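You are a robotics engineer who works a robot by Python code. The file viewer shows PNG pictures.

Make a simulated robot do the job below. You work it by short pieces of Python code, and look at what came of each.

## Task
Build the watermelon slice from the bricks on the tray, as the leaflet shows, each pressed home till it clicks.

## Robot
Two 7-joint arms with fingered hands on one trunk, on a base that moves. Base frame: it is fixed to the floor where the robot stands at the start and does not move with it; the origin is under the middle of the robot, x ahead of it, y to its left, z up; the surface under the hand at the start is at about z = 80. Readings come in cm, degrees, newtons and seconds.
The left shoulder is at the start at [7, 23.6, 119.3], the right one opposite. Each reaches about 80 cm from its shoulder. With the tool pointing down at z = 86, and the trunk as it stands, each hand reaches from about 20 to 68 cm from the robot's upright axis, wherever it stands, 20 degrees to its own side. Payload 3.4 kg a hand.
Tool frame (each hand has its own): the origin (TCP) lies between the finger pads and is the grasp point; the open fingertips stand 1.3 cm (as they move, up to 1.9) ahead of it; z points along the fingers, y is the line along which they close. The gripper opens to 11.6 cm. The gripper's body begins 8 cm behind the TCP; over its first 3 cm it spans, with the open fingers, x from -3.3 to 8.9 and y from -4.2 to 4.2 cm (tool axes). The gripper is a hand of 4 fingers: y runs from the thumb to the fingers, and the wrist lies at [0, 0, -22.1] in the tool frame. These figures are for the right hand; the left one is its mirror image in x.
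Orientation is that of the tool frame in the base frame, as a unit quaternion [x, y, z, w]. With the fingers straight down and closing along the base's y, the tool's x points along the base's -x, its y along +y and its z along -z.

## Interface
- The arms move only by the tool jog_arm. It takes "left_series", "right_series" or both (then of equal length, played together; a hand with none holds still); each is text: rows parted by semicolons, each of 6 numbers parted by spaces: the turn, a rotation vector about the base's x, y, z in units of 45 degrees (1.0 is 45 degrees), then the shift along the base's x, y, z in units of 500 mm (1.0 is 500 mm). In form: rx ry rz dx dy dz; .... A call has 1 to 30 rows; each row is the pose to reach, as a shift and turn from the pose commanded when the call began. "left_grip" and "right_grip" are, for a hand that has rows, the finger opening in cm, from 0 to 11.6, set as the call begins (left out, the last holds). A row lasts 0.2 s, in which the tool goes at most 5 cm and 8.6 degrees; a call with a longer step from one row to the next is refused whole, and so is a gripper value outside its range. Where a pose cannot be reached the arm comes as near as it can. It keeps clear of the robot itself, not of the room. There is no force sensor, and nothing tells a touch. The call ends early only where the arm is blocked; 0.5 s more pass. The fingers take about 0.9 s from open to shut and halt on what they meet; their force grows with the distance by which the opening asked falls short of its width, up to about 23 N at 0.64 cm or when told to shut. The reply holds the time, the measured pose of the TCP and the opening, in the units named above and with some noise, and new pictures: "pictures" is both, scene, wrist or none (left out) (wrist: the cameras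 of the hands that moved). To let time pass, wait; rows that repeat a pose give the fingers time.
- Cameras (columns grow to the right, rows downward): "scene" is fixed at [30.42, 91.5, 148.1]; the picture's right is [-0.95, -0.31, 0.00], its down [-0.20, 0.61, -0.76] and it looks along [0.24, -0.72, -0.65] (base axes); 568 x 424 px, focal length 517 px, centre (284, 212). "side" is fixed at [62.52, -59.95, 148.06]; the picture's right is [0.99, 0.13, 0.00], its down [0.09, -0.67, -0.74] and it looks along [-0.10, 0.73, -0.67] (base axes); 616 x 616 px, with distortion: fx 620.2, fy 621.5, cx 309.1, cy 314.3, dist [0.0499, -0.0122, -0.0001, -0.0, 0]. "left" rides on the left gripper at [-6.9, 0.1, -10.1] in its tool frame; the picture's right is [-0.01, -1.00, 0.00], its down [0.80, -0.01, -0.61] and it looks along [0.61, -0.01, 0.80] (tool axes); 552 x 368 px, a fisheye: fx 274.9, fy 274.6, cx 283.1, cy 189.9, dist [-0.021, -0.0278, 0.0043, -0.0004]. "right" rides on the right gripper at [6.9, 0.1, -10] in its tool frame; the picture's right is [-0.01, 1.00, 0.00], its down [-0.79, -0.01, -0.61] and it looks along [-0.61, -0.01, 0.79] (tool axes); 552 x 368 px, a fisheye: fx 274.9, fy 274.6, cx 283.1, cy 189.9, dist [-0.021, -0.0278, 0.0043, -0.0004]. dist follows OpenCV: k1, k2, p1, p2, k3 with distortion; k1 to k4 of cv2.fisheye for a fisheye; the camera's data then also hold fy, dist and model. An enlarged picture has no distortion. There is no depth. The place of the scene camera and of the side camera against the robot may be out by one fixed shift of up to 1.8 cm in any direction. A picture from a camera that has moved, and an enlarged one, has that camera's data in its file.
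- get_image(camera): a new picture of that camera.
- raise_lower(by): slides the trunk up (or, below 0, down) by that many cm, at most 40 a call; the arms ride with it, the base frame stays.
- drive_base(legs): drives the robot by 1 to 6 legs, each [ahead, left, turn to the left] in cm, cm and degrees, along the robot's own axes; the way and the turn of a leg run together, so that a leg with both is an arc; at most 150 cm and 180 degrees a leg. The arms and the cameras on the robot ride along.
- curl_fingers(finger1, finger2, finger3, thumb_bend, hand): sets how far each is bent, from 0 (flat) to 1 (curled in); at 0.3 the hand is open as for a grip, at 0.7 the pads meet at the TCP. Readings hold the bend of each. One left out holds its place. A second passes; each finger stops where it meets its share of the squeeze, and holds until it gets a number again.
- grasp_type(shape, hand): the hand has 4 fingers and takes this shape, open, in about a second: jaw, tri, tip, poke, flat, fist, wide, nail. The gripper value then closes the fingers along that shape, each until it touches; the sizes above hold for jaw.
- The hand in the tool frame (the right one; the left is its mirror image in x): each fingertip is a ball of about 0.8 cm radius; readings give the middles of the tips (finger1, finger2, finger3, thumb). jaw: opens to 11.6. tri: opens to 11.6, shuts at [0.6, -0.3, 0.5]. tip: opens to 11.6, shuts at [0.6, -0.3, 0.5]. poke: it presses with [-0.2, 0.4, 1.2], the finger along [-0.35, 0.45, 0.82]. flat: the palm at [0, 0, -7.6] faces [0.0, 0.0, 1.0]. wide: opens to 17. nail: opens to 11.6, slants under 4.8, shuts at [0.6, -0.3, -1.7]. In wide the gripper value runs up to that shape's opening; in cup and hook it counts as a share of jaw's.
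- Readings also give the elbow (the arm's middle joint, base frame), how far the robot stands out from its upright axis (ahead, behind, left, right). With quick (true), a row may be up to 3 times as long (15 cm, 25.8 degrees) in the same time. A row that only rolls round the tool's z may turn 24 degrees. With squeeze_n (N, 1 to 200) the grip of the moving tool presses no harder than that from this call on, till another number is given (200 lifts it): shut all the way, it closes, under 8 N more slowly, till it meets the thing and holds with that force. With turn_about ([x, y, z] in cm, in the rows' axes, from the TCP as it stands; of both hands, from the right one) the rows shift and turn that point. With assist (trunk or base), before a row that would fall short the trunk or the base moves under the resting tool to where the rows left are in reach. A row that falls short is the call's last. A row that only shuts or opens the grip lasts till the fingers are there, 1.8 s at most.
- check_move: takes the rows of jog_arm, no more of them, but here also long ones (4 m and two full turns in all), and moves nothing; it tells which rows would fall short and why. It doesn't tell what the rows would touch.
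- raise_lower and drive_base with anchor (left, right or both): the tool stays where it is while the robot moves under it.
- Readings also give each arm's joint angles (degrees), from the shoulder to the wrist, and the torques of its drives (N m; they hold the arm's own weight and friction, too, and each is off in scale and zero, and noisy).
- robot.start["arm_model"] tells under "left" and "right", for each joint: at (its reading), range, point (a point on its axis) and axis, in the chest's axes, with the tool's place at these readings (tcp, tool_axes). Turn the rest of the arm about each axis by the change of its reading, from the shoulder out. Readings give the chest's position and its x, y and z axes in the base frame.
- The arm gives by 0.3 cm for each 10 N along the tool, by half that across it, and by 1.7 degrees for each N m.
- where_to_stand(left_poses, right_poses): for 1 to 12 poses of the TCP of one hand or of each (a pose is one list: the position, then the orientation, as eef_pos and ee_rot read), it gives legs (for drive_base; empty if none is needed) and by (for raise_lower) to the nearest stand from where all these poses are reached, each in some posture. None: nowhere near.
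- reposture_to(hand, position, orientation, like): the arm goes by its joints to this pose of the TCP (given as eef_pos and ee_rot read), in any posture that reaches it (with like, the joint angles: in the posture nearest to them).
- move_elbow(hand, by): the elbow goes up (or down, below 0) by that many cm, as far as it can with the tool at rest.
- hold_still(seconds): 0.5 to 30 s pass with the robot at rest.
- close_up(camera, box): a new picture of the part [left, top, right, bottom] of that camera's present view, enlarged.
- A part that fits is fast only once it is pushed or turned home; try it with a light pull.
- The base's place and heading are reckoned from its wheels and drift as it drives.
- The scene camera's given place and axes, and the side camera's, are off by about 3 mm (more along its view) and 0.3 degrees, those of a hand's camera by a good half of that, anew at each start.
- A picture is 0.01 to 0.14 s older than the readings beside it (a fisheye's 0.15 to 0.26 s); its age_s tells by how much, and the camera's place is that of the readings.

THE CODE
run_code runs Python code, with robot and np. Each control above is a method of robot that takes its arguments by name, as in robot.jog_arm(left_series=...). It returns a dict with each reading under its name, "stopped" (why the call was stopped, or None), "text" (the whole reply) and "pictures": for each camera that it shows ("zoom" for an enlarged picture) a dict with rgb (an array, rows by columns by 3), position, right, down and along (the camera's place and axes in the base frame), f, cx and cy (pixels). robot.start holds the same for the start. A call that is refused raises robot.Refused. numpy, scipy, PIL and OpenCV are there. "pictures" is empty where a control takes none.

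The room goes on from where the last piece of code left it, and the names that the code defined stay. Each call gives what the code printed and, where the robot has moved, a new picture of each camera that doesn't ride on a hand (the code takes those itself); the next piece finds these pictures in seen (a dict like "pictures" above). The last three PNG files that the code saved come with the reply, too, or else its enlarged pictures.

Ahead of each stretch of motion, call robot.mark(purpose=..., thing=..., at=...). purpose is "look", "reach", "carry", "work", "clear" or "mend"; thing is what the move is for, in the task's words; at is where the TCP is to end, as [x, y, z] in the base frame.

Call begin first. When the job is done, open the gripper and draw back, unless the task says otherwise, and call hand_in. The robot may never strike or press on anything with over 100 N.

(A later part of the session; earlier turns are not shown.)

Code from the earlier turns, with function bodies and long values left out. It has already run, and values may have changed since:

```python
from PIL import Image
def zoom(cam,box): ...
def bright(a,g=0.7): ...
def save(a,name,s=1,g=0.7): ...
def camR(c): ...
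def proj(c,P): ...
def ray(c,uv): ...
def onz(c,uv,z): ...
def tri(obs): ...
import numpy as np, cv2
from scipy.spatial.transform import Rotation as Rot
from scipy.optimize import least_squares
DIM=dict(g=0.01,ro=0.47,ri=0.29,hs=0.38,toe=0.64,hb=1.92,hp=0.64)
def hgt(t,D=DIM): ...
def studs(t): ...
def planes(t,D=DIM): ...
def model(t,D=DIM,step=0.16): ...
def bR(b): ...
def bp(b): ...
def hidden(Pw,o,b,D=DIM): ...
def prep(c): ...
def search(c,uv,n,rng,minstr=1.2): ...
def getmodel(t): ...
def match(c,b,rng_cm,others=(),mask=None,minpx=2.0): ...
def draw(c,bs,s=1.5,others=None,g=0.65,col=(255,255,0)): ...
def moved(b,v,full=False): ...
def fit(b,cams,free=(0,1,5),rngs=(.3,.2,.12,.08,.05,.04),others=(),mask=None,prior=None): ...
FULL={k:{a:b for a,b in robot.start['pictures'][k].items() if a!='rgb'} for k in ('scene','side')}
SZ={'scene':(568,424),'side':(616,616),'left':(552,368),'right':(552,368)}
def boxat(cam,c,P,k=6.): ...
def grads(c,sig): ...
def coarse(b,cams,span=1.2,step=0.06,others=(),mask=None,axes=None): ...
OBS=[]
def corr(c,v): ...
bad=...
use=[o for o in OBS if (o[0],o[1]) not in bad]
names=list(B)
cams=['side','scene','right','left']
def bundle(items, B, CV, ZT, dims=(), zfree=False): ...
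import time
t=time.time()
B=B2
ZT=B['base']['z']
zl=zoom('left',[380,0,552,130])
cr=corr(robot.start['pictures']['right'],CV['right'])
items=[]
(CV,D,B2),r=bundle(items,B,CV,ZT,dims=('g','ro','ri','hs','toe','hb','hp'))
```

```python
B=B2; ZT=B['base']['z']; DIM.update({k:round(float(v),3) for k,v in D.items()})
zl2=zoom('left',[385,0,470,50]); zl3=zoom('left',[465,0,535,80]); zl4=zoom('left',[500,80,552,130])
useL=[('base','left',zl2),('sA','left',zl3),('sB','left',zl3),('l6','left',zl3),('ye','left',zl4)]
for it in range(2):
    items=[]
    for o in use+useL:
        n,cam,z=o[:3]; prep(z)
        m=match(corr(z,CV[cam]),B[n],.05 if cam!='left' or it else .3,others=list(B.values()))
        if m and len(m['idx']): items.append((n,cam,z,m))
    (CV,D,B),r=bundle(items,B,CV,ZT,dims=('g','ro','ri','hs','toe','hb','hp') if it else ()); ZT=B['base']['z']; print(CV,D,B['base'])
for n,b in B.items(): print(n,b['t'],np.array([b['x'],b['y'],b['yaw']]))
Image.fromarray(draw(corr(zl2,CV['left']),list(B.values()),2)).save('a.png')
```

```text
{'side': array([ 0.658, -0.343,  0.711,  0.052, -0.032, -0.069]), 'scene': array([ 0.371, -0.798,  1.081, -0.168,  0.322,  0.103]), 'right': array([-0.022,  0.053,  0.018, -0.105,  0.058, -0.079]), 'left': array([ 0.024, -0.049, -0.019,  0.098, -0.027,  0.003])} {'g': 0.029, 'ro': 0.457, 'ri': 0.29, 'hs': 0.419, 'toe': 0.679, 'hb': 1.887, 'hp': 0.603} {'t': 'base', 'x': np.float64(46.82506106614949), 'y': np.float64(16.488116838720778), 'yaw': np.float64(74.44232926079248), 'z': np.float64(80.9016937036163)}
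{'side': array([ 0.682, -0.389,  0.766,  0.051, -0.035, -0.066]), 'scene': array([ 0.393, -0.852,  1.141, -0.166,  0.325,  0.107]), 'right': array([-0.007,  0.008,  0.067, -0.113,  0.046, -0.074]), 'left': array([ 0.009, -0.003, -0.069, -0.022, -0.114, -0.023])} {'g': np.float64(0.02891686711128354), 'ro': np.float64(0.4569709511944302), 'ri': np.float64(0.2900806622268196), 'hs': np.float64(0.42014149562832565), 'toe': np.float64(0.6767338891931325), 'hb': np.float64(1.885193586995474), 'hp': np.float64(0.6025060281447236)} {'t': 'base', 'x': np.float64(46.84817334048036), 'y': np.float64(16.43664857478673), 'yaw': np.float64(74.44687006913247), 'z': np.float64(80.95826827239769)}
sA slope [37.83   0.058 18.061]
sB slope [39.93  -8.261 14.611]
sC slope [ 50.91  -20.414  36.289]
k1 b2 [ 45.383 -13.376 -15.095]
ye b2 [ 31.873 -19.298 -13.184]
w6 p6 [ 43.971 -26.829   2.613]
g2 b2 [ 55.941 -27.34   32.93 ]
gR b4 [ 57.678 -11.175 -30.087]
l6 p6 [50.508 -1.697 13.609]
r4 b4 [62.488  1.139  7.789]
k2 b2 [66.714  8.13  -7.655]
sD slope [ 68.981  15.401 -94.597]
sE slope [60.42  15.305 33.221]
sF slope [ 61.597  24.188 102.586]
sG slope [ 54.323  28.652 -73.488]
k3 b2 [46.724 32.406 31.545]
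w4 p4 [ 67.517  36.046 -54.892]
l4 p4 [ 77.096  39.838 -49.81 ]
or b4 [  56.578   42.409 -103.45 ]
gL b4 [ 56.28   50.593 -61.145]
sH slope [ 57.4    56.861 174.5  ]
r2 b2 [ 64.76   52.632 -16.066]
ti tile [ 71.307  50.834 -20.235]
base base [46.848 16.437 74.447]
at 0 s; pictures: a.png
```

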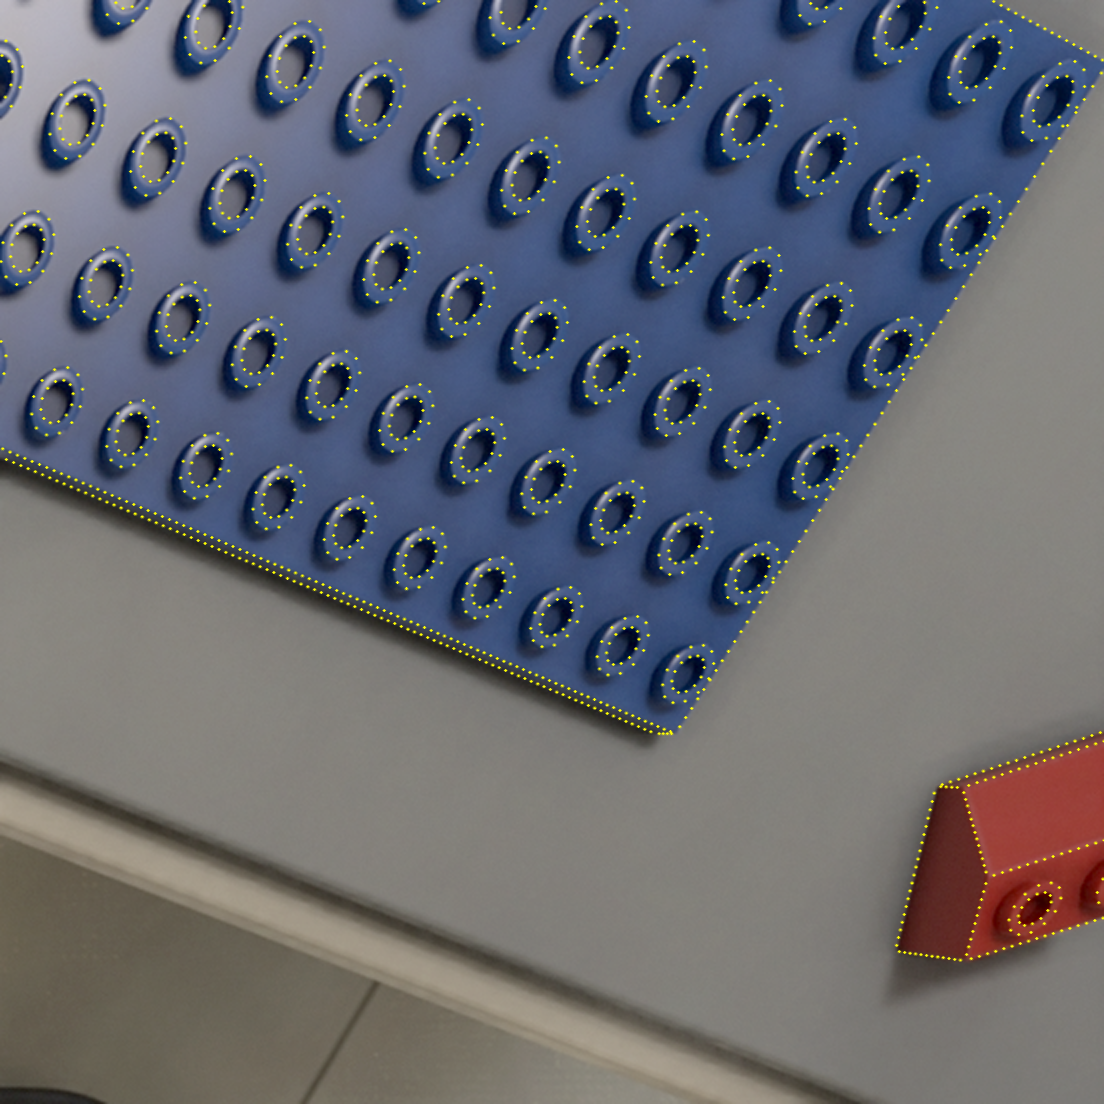

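```python
DIM.update({k:round(float(v),3) for k,v in D.items()})
SP={k:corr(robot.start['pictures'][k],CV[k]) for k in cams}
print('led',tri([(SP['scene'],(449,334)),(SP['side'],(89.5,597.5)),(SP['left'],(408,91))]))
print('btn',tri([(SP['scene'],(441,407)),(SP['left'],(349.5,85))]))
zA=zoom('left',[90,0,330,200]); zB=zoom('right',[380,0,552,150]); zC=zoom('scene',[200,220,568,424])
save(zA['rgb'],'a.png',2); save(zB['rgb'],'b.png',2); save(zC['rgb'],'c.png',2,.5)
```

```text
led (array([ 13.572, -12.091,  24.869]), [0.0762748403807195, 0.14043870736740213, 0.2165224243199861])
btn (array([13.678, 12.256, 25.287]), [0.10640910184681589, 0.10640910184681285])
at 0 s; pictures: a.png, b.png, c.png
```

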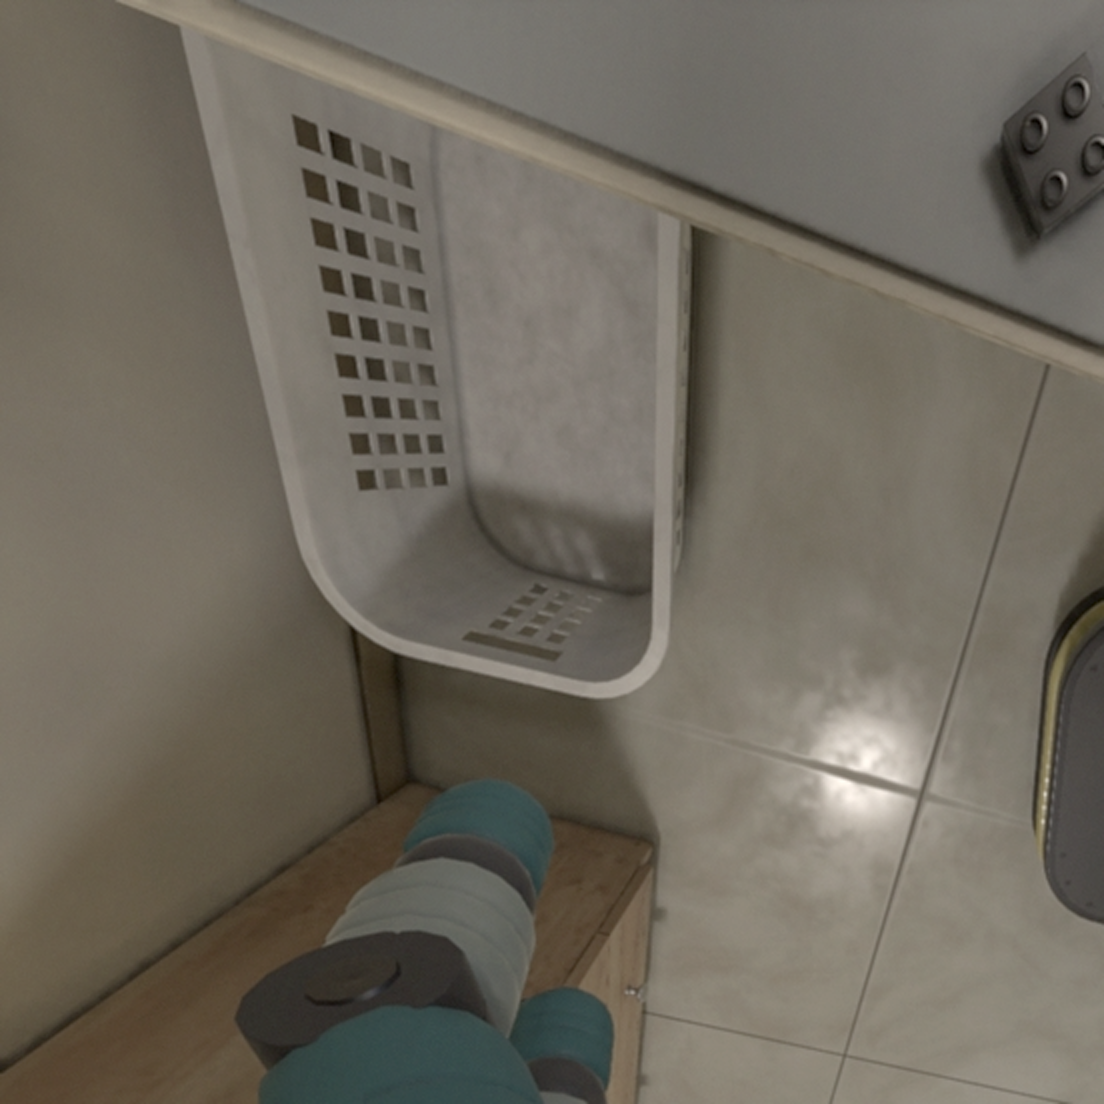

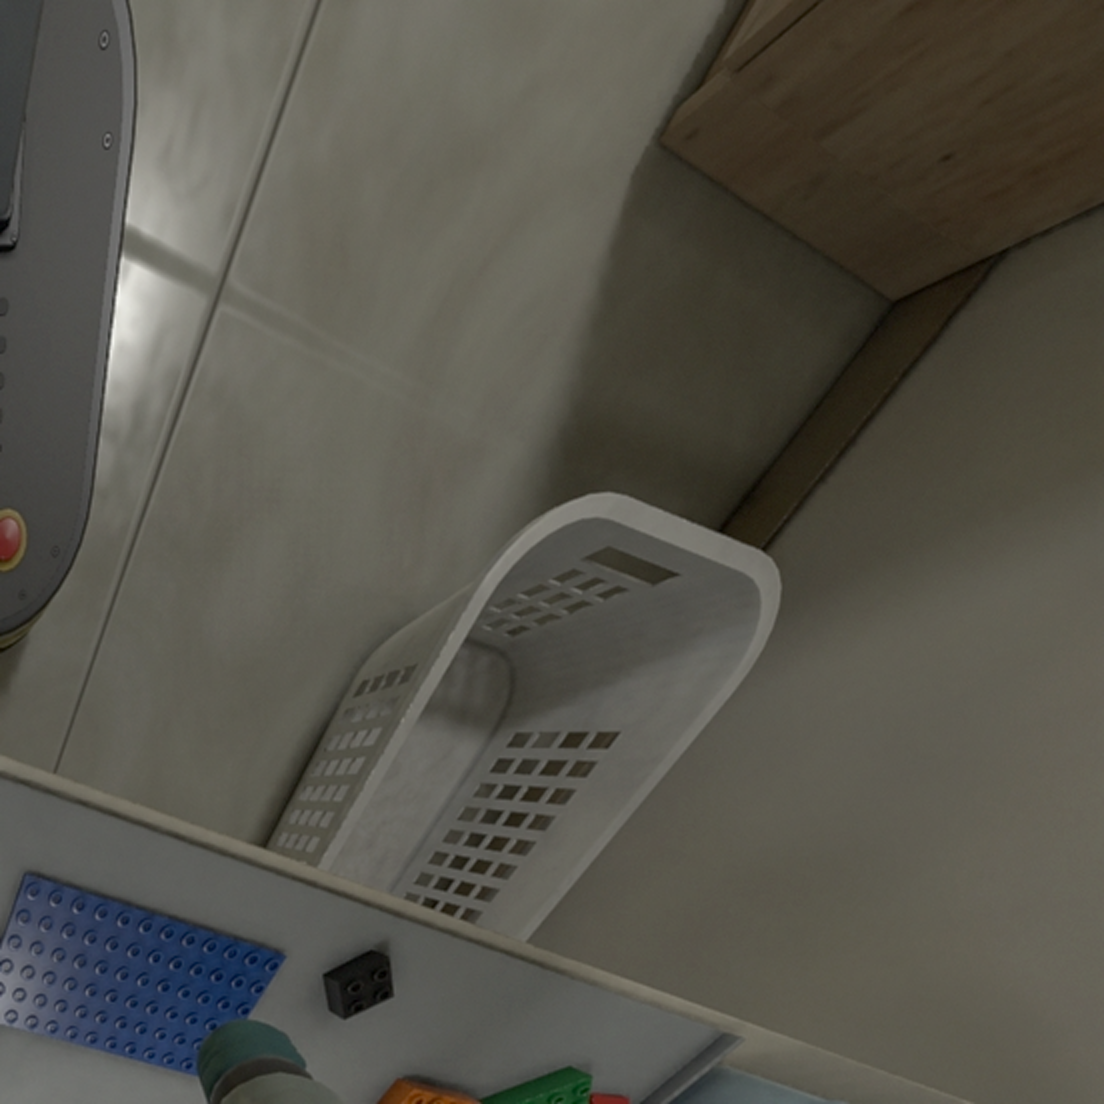

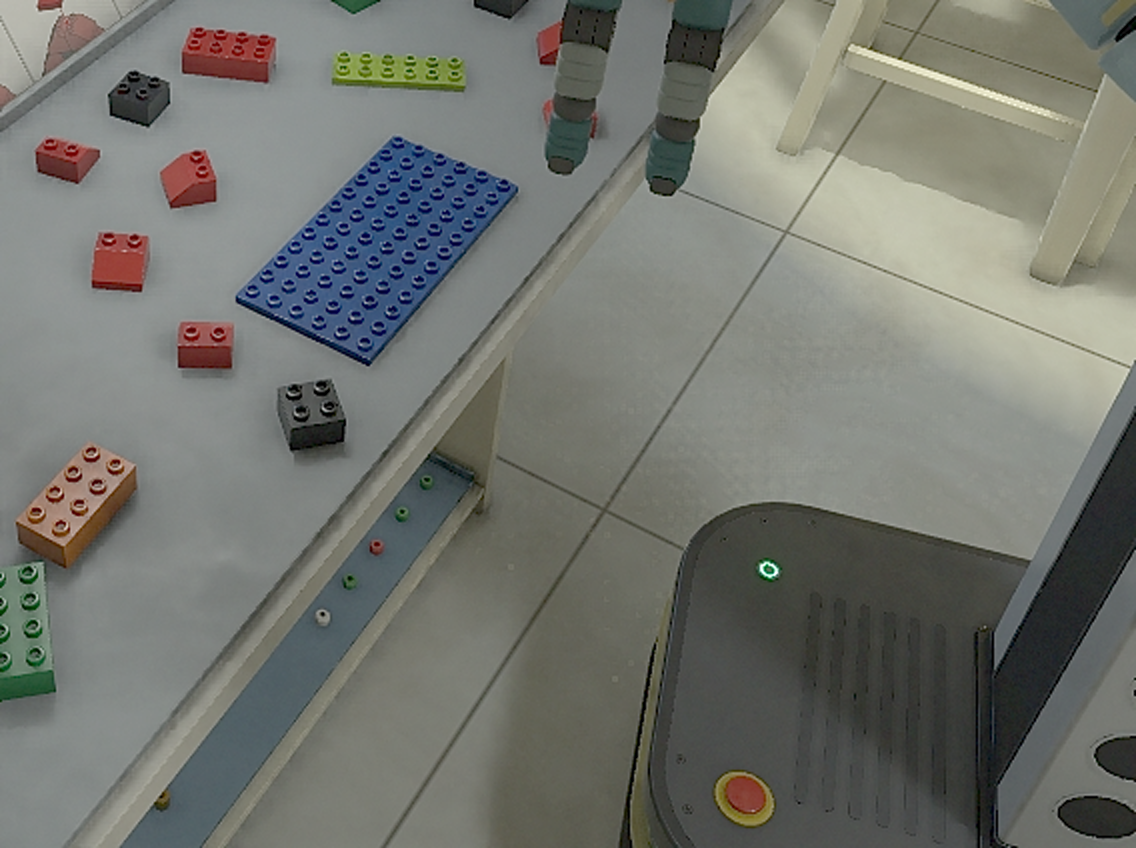

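```python
cA=corr(zA,CV['left']); cB=corr(zB,CV['right']); cC=corr(zC,CV['scene'])
TH=np.radians(B['base']['yaw']); U=np.array([np.cos(TH),np.sin(TH),0]); N=np.array([np.sin(TH),-np.cos(TH),0])
def nu(P): P=np.array(P,float); return np.array([P@N,P@U,P[2]])
def show(n,P): print(n,np.array(P),'n,u:',nu(P)[:2])
h=lambda *a: np.array(a)/2
P,e=tri([(cA,h(560,657)),(cB,h(585,556))]); show('basket handle',P); print(e)
for p in [(665,640),(640,683),(600,697),(675,215)]: show('basket rim',onz(cA,h(*p),P[2]+3)[0])
show('cabinet floor corner',onz(cB,h(660,143),0)[0]); show('cab side',onz(SP['side'],(122,330),0)[0])
show('side panel foot',onz(cC,h(484,514),0)[0])
for p in [(640,700),(655,640),(680,550),(770,503),(622,830)]: show('base',onz(cC,h(*p),25 if p[0]>660 else 15)[0])
for p in [(25,523),(200,315),(340,150)]: show('table edge',onz(SP['side'],p,ZT-.4)[0])
for p in [(30,513),(328,170),(494,203),(330,610)]: show('tray',onz(SP['side'],p,ZT)[0])
show('leaflet TL',tri([(SP['side'],(606,191)),(SP['scene'],(102,69))])[0]); show('leaflet TR',tri([(SP['side'],(569,434)),(SP['scene'],(241,7))])[0])
show('leaflet BR',tri([(SP['side'],(379,525)),(SP['scene'],(289,120))])[0])
print(tri([(SP['side'],(343,135)),(SP['scene'],(175,413))])); show('bin',tri([(SP['side'],(343,135)),(SP['scene'],(175,413))])[0])
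for n,b in B.items(): print(n,nu(bp(b))[:2],end='; ')
save(zoom('side',[150,0,616,300])['rgb'],'a.png',1.5,.6)
```

```text
basket handle [14.42  83.355 20.829] n,u: [-8.458 84.169]
[0.24587175204589848, 0.24587175204589912]
basket rim [16.918 69.049 23.829] n,u: [-2.215 71.057]
basket rim [11.982 73.118 23.829] n,u: [-8.062 73.653]
basket rim [10.274 78.442 23.829] n,u: [-11.135  78.324]
basket rim [52.859 60.764 23.829] n,u: [34.631 72.712]
cabinet floor corner [-20.897  86.02    0.   ] n,u: [-43.197  77.267]
cab side [-21.561  86.214   0.   ] n,u: [-43.888  77.276]
side panel foot [ 42.36  -30.131   0.   ] n,u: [ 48.888 -17.67 ]
base [22.449 -1.067 15.   ] n,u: [21.913  4.991]
base [22.004 -8.199 15.   ] n,u: [23.397 -1.999]
base [ 21.761 -11.686  25.   ] n,u: [24.098 -5.424]
base [ 14.079 -20.253  25.   ] n,u: [ 18.994 -15.737]
base [22.102 12.494 15.   ] n,u: [17.943 17.963]
table edge [ 24.81  -26.395  80.558] n,u: [ 30.979 -18.776]
table edge [35.631 11.973 80.558] n,u: [31.116 21.088]
table edge [52.94  71.375 80.558] n,u: [31.863 82.956]
tray [ 25.008 -25.306  80.958] n,u: [ 30.878 -17.673]
tray [51.272 61.169 80.958] n,u: [32.994 72.677]
tray [85.985 52.189 80.958] n,u: [68.843 73.333]
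tray [ 61.717 -31.948  80.958] n,u: [ 68.023 -14.23 ]
leaflet TL [ 91.863  14.533 106.575] n,u: [84.603 38.632]
leaflet TR [ 80.319 -25.9   106.595] n,u: [84.322 -3.415]
leaflet BR [ 66.399 -21.474  80.795] n,u: [69.725 -2.884]
(array([53.97 , 63.452, 88.106]), [0.10924493278121386, 0.10924493278121007])
bin [53.97  63.452 88.106] n,u: [34.981 75.599]
sA [36.43  10.199]; sB [40.683  2.748]; sC [54.519 -6.016]; k1 [47.308 -0.717]; ye [ 35.88  -10.045]; w6 [ 49.554 -14.057]; g2 [ 61.224 -11.339]; gR [58.562  4.7  ]; l6 [49.113 11.908]; r4 [59.894 17.852]; k2 [62.091 25.72 ]; sD [62.326 33.333]; sE [54.104 30.945]; sF [52.856 39.819]; sG [44.651 42.169]; k3 [36.324 43.748]; w4 [55.38  52.829]; l4 [63.591 59.051]; or [43.135 56.026]; gL [40.653 63.83 ]; sH [40.052 70.17 ]; r2 [48.276 68.069]; ti [55.065 68.092]; base [40.726 28.396];
at 0 s; pictures: a.png
```

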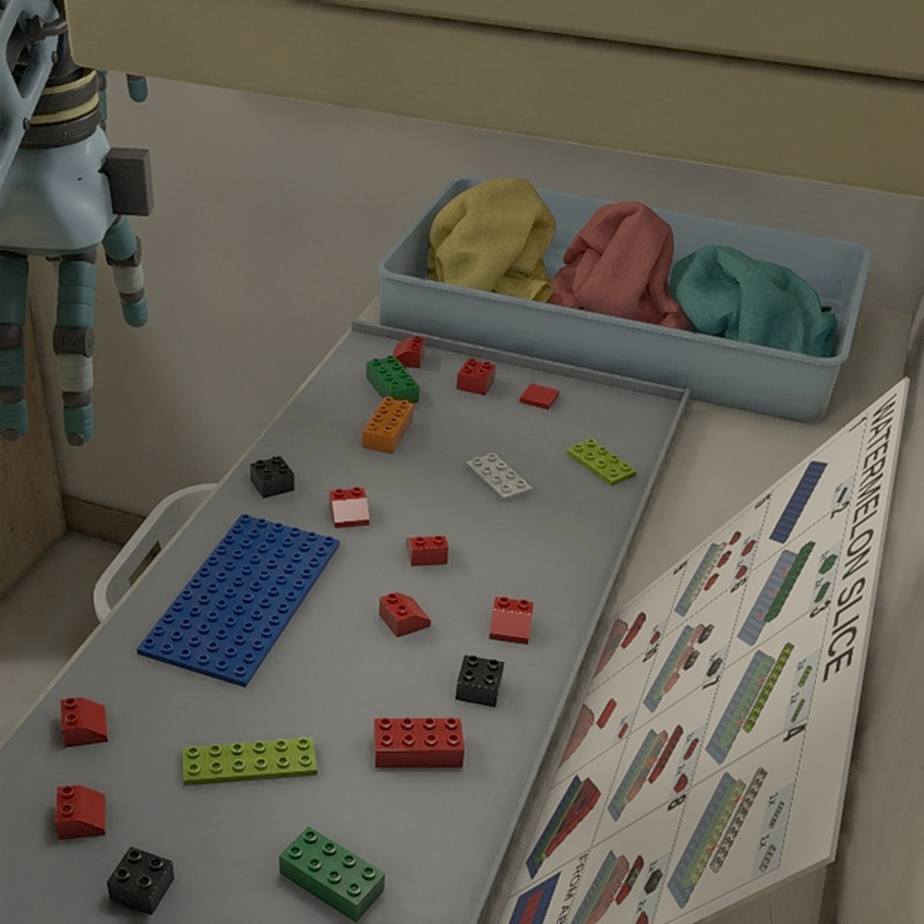

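```python
AM=robot.start['arm_model']
def rv(a,t):
    K=np.array([[0,-a[2],a[1]],[a[2],0,-a[0]],[-a[1],a[0],0]]); return np.eye(3)+np.sin(t)*K+(1-np.cos(t))*K@K
def fk(h,q,jac=False):
    m=AM[h]; R=np.eye(3); p=np.zeros(3); ax=[];pt=[]
    for i in range(7):
        a=np.array(m['axis'][i]); a=a/np.linalg.norm(a); o=np.array(m['point'][i]); ax.append(R@a); pt.append(R@o+p)
        Ri=rv(a,np.radians(q[i]-m['at'][i])); p=p+R@(o-Ri@o); R=R@Ri
    P=R@np.array(m['tcp'])+p; Rt=R@np.array(m['tool_axes']).T
    if jac:
        J=np.array([np.r_[np.cross(a,P-o),a] for a,o in zip(ax,pt)]).T
        return P,Rt,J,np.array(pt)
    return P,Rt
R0=np.diag([-1.,1,-1])
def Rz(d): return Rot.from_euler('z',d,degrees=True).as_matrix()
def Rtool(psi): return Rz(psi)@R0
def ik(h,P,R,q0,iters=60):
    rg=np.array(AM[h]['range']); q=np.array(q0,float); mid=rg.mean(1); half=(rg[:,1]-rg[:,0])/2
    for it in range(iters):
        p,Rt,J,pt=fk(h,q,True); e=np.r_[P-p,20*Rot.from_matrix(R@Rt.T).as_rotvec()]; J=J.copy(); J[3:]*=20
        Ji=J.T@np.linalg.inv(J@J.T+2*np.eye(6)); g=-((q-mid)/half)**5*(0.15 if it<iters-12 else 0)
        dq=np.degrees(Ji@e+(np.eye(7)-Ji@J)@g); dq*=min(1,12/max(abs(dq).max(),1e-9)); q=np.clip(q+dq,rg[:,0],rg[:,1])
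    return q,np.linalg.norm(e),np.min(np.minimum(q-rg[:,0],rg[:,1]-q)),pt
def tochest(P,psi,stand):
    n,u,hd,zc=stand; o=N*n+U*u+[0,0,zc]; return Rz(-hd)@(np.array(P)-o),Rtool(psi-hd)
seed={'left':[30,30,-20,80,60,-70,60],'right':[30,30,-20,80,60,-70,0]}
for h in('left','right'):
    print(h,robot.start[h+'_joint angles'],ik(h,np.array(AM[h]['tcp']),np.array(AM[h]['tool_axes']).T,AM[h]['at'])[:3])
stand=(7,29,-15.55,119.3)
for h in('left','right'):
  for psi in(74.45,-105.55):
    for z in(83,93,98):
        P,R=tochest([B['base']['x'],B['base']['y'],z],psi,stand); q=np.array(AM[h]['at'])
        P0,R_0=fk(h,q); ps0=0
        for s in np.linspace(0,1,8)[1:]:
            q,e,mg,pt=ik(h,P0+(P-P0)*s,Rtool((psi+15.55)*s),q,25)
        q,e,mg,pt=ik(h,P,R,q); print(h,psi,z,q.round(0),round(e,2),round(mg,0),'elbow',pt[3].round(0))
```

```text
left [4.3, 91.1, 26.5, 123.3, 109.0, -114.7, 127.6] (array([  25.442,   96.416,    3.068,  123.291,  111.535, -110.063,  125.788]), np.float64(1.5959545512355017e-06), np.float64(4.937465295700903))
right [90.2, 9.1, -64.8, 91.4, 90.7, -115.2, -7.5] (array([113.58 ,  14.147, -90.727,  91.412, 112.891, -94.372, -12.01 ]), np.float64(1.0898020557813918e-14), np.float64(20.62763142072184))
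left 74.45 83 [170. 102. 117. 144.  76. -33. 172.] 37.41 0.0 elbow [ 7. 50. -8.]
left 74.45 93 [ 143.  147.   73.  108.  164. -115.  172.] 71.3 0.0 elbow [ -9.  36. -19.]
left 74.45 98 [ 55. 147.  71. 140. 164. -48. 172.] 53.08 0.0 elbow [-13.  36.  15.]
left -105.55 83 [-66. 147.  56. 117.  87. -54. 102.] 19.13 0.0 elbow [30. 36.  9.]
left -105.55 93 [-66. 147.  67. 118.  99. -66.  95.] 12.18 0.0 elbow [29. 36.  9.]
left -105.55 98 [-66. 147.  74. 117. 104. -73.  93.] 9.88 0.0 elbow [29. 36.  9.]
right 74.45 83 [  74.   20. -101.  109.   70.  -80.  -88.] 0.0 35.0 elbow [ 32. -30.  -8.]
right 74.45 93 [ 92.  21. -99. 115.  88. -82. -85.] 0.0 29.0 elbow [ 33. -31.   0.]
right 74.45 98 [100.  21. -97. 116.  97. -83. -86.] 0.0 28.0 elbow [ 33. -31.   4.]
right -105.55 83 [ 72.  20. -99. 109.  69. -82.  92.] 0.0 33.0 elbow [ 32. -31.  -9.]
right -105.55 93 [ 92.  21. -99. 115.  88. -82.  95.] 0.0 29.0 elbow [ 33. -31.   0.]
right -105.55 98 [100.  21. -97. 116.  97. -83.  94.] 0.0 28.0 elbow [ 33. -31.   4.]
at 0 s; pictures: none, as the robot has not moved
```

```python
def zat(cam,P,k=6.):
    c0=corr(FULL[cam],CV[cam]); return corr(zoom(cam,boxat(cam,c0,P,k)),CV[cam])
def W(n,u,z): return N*n+U*u+np.array([0,0,z])
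zr1=zat('side',W(35,72,ZT+2)); zr2=zat('scene',W(38,72,ZT+2),4); zr3=zat('side',W(33,-17,ZT)); zr4=zat('scene',W(69,-16,ZT)); zr5=zat('side',W(69,73,ZT))
save(zr1['rgb'],'a.png',2); save(zr2['rgb'],'b.png',2); save(zr3['rgb'],'c.png',2)
```

```text
at 0 s; pictures: a.png, b.png, c.png
```

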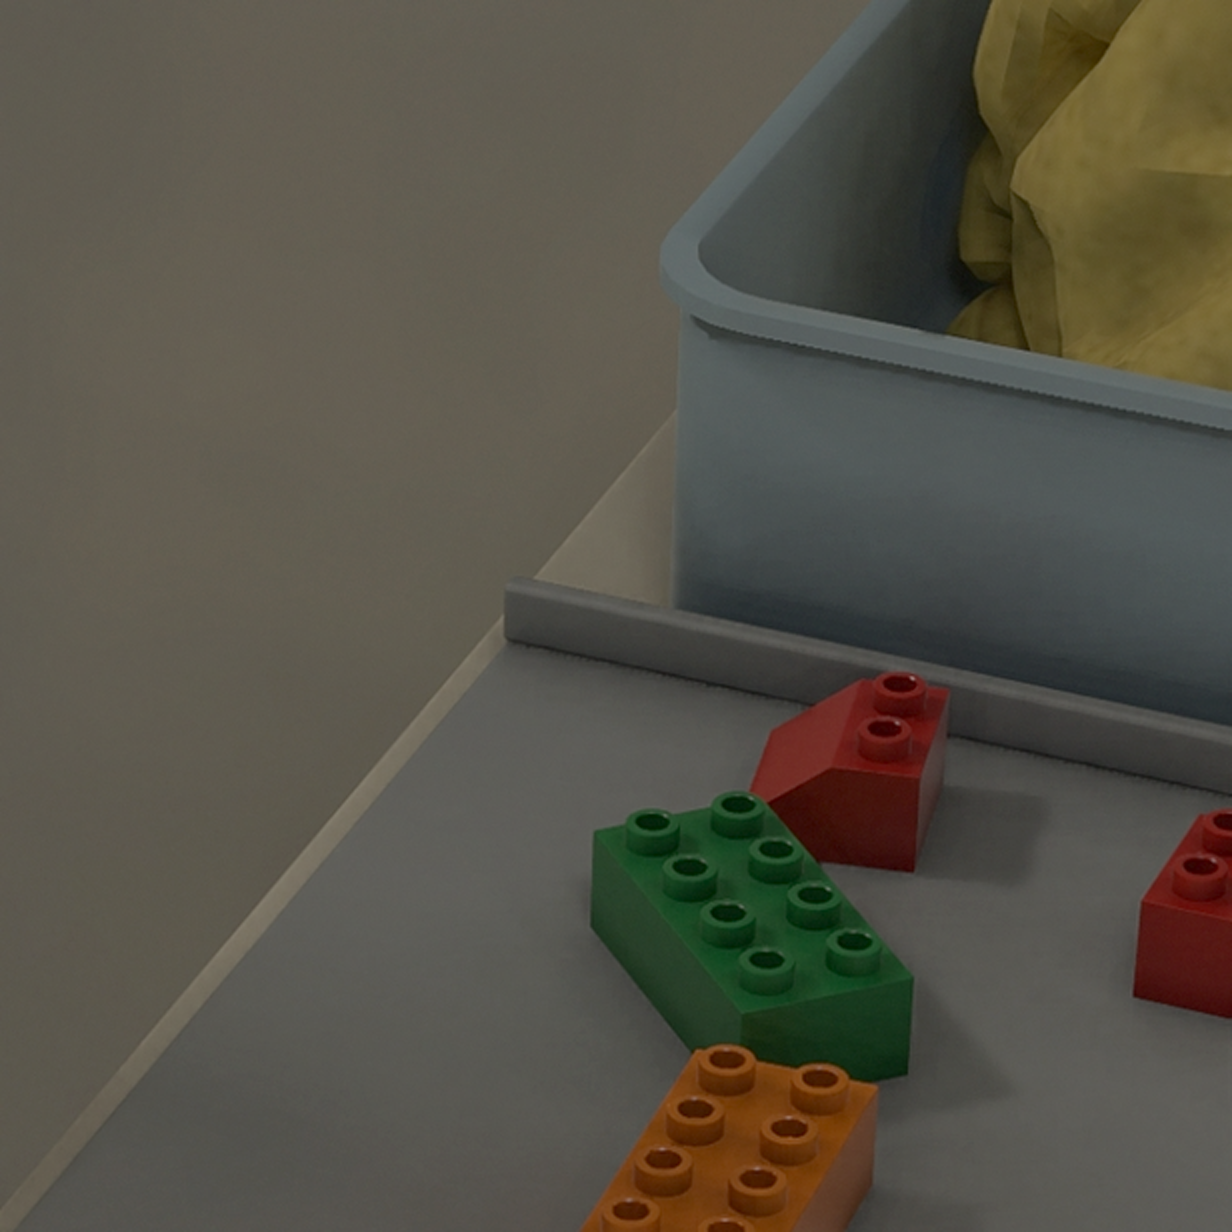

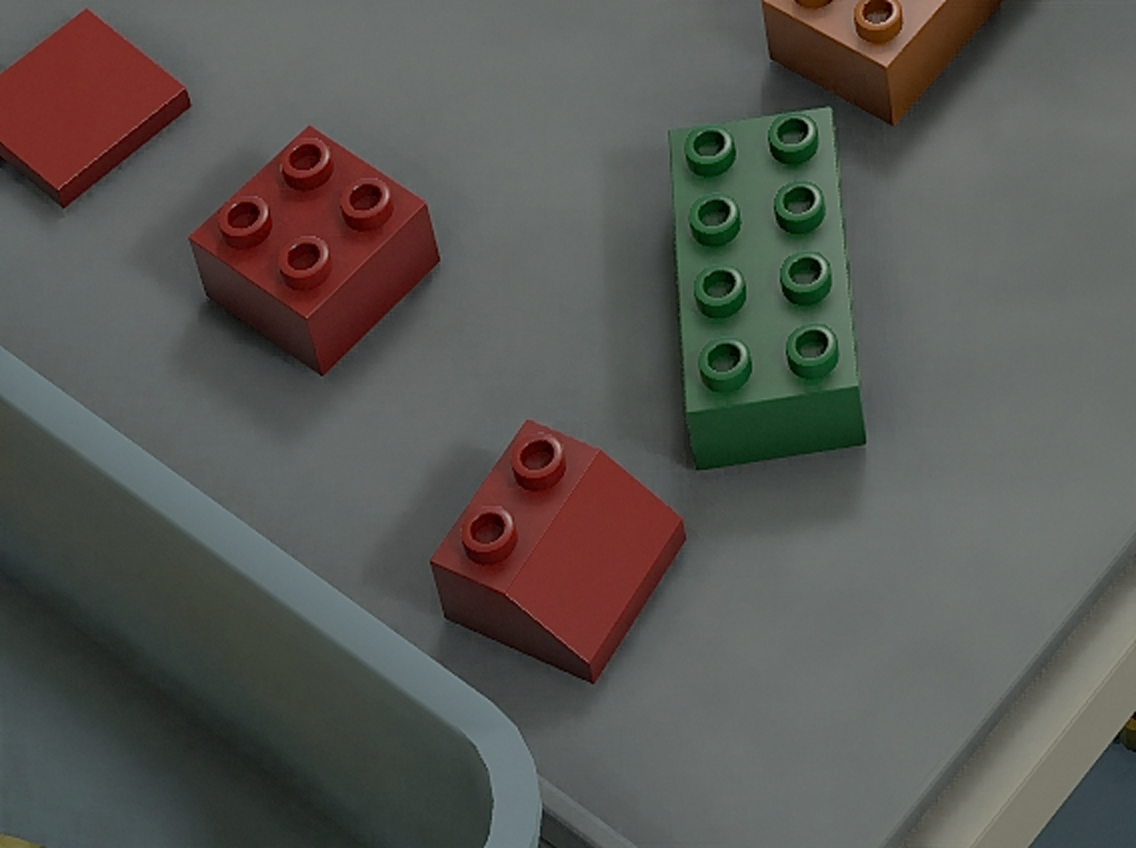

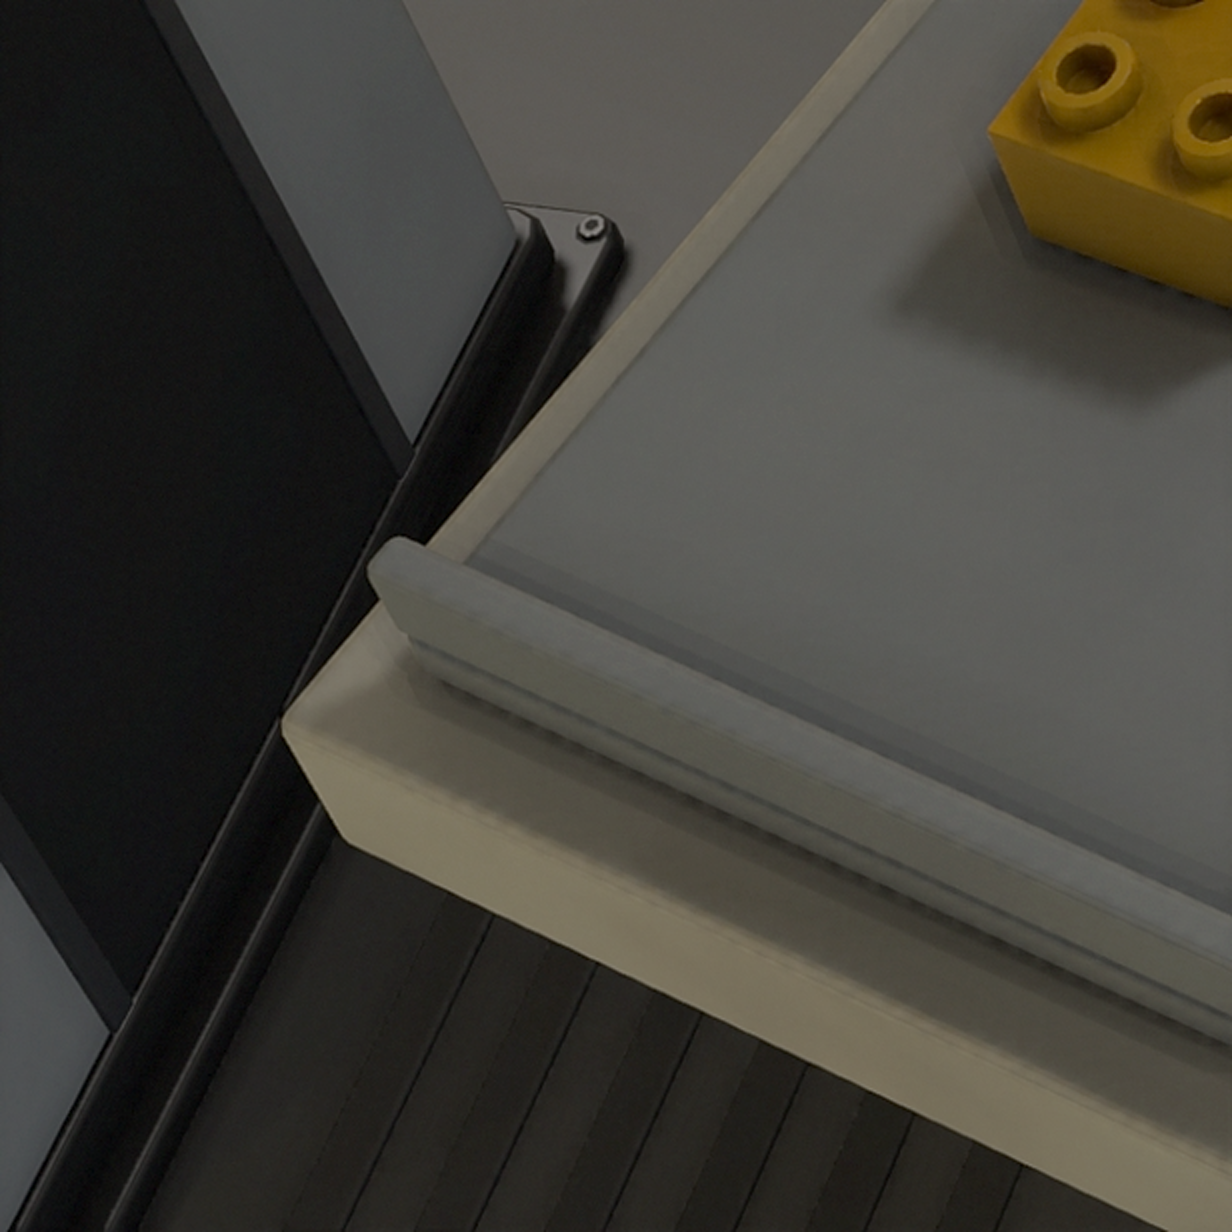

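```python
h2=lambda *a: np.array(a)/2
for p in [(505,640),(800,703),(1230,793)]: show('L rim foot',onz(zr1,h2(*p),ZT)[0])
Pf=onz(zr1,h2(505,640),ZT)[0]
for dz in(1,1.2,1.4): print(dz,proj(zr1,Pf+[0,0,dz])*2)
# bin rim: the same edge in both pictures
for z in (87.5,88,88.5):
    print(z,nu(onz(zr1,h2(800,332),z)[0]),nu(onz(zr1,h2(1200,415),z)[0]),nu(onz(zr2,h2(0,346),z)[0]),nu(onz(zr2,h2(490,705),z)[0]))
for p in [(412,541),(1230,908),(372,580),(1230,962)]: show('R rim top',onz(zr3,h2(*p),ZT+1.2)[0])
show('R rim outer foot',onz(zr3,h2(410,638),ZT)[0])
save(zr4['rgb'],'a.png',2)
zr6=zat('scene',W(50,-16,ZT)); save(zr6['rgb'],'b.png',2)
zh=zoom('side',[120,0,250,240]); save(zh['rgb'],'c.png',2,.55)
```

```text
L rim foot [50.799 62.391 80.958] n,u: [32.21  73.727]
L rim foot [56.355 60.811 80.958] n,u: [37.986 73.695]
L rim foot [64.21  58.642 80.958] n,u: [46.135 73.711]
1 [[506.064 590.721]]
1.2 [[506.279 580.807]]
1.4 [[506.493 570.873]]
87.5 [37.221 74.902 87.5  ] [44.684 74.726 87.5  ] [47.772 74.809 87.5  ] [36.217 74.949 87.5  ]
88 [37.546 73.955 88.   ] [44.948 73.781 88.   ] [47.429 74.978 88.   ] [35.967 75.116 88.   ]
88.5 [37.871 73.009 88.5  ] [45.212 72.836 88.5  ] [47.086 75.146 88.5  ] [35.717 75.284 88.5  ]
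R rim top [ 25.9   -25.291  82.158] n,u: [ 31.733 -17.421]
R rim top [ 35.316 -27.93   82.158] n,u: [ 41.512 -17.438]
R rim top [ 25.704 -25.746  82.158] n,u: [ 31.666 -17.911]
R rim top [ 35.518 -28.451  82.158] n,u: [ 41.847 -17.886]
R rim outer foot [ 25.693 -25.677  80.958] n,u: [ 31.637 -17.848]
at 0 s; pictures: a.png, b.png, c.png
```

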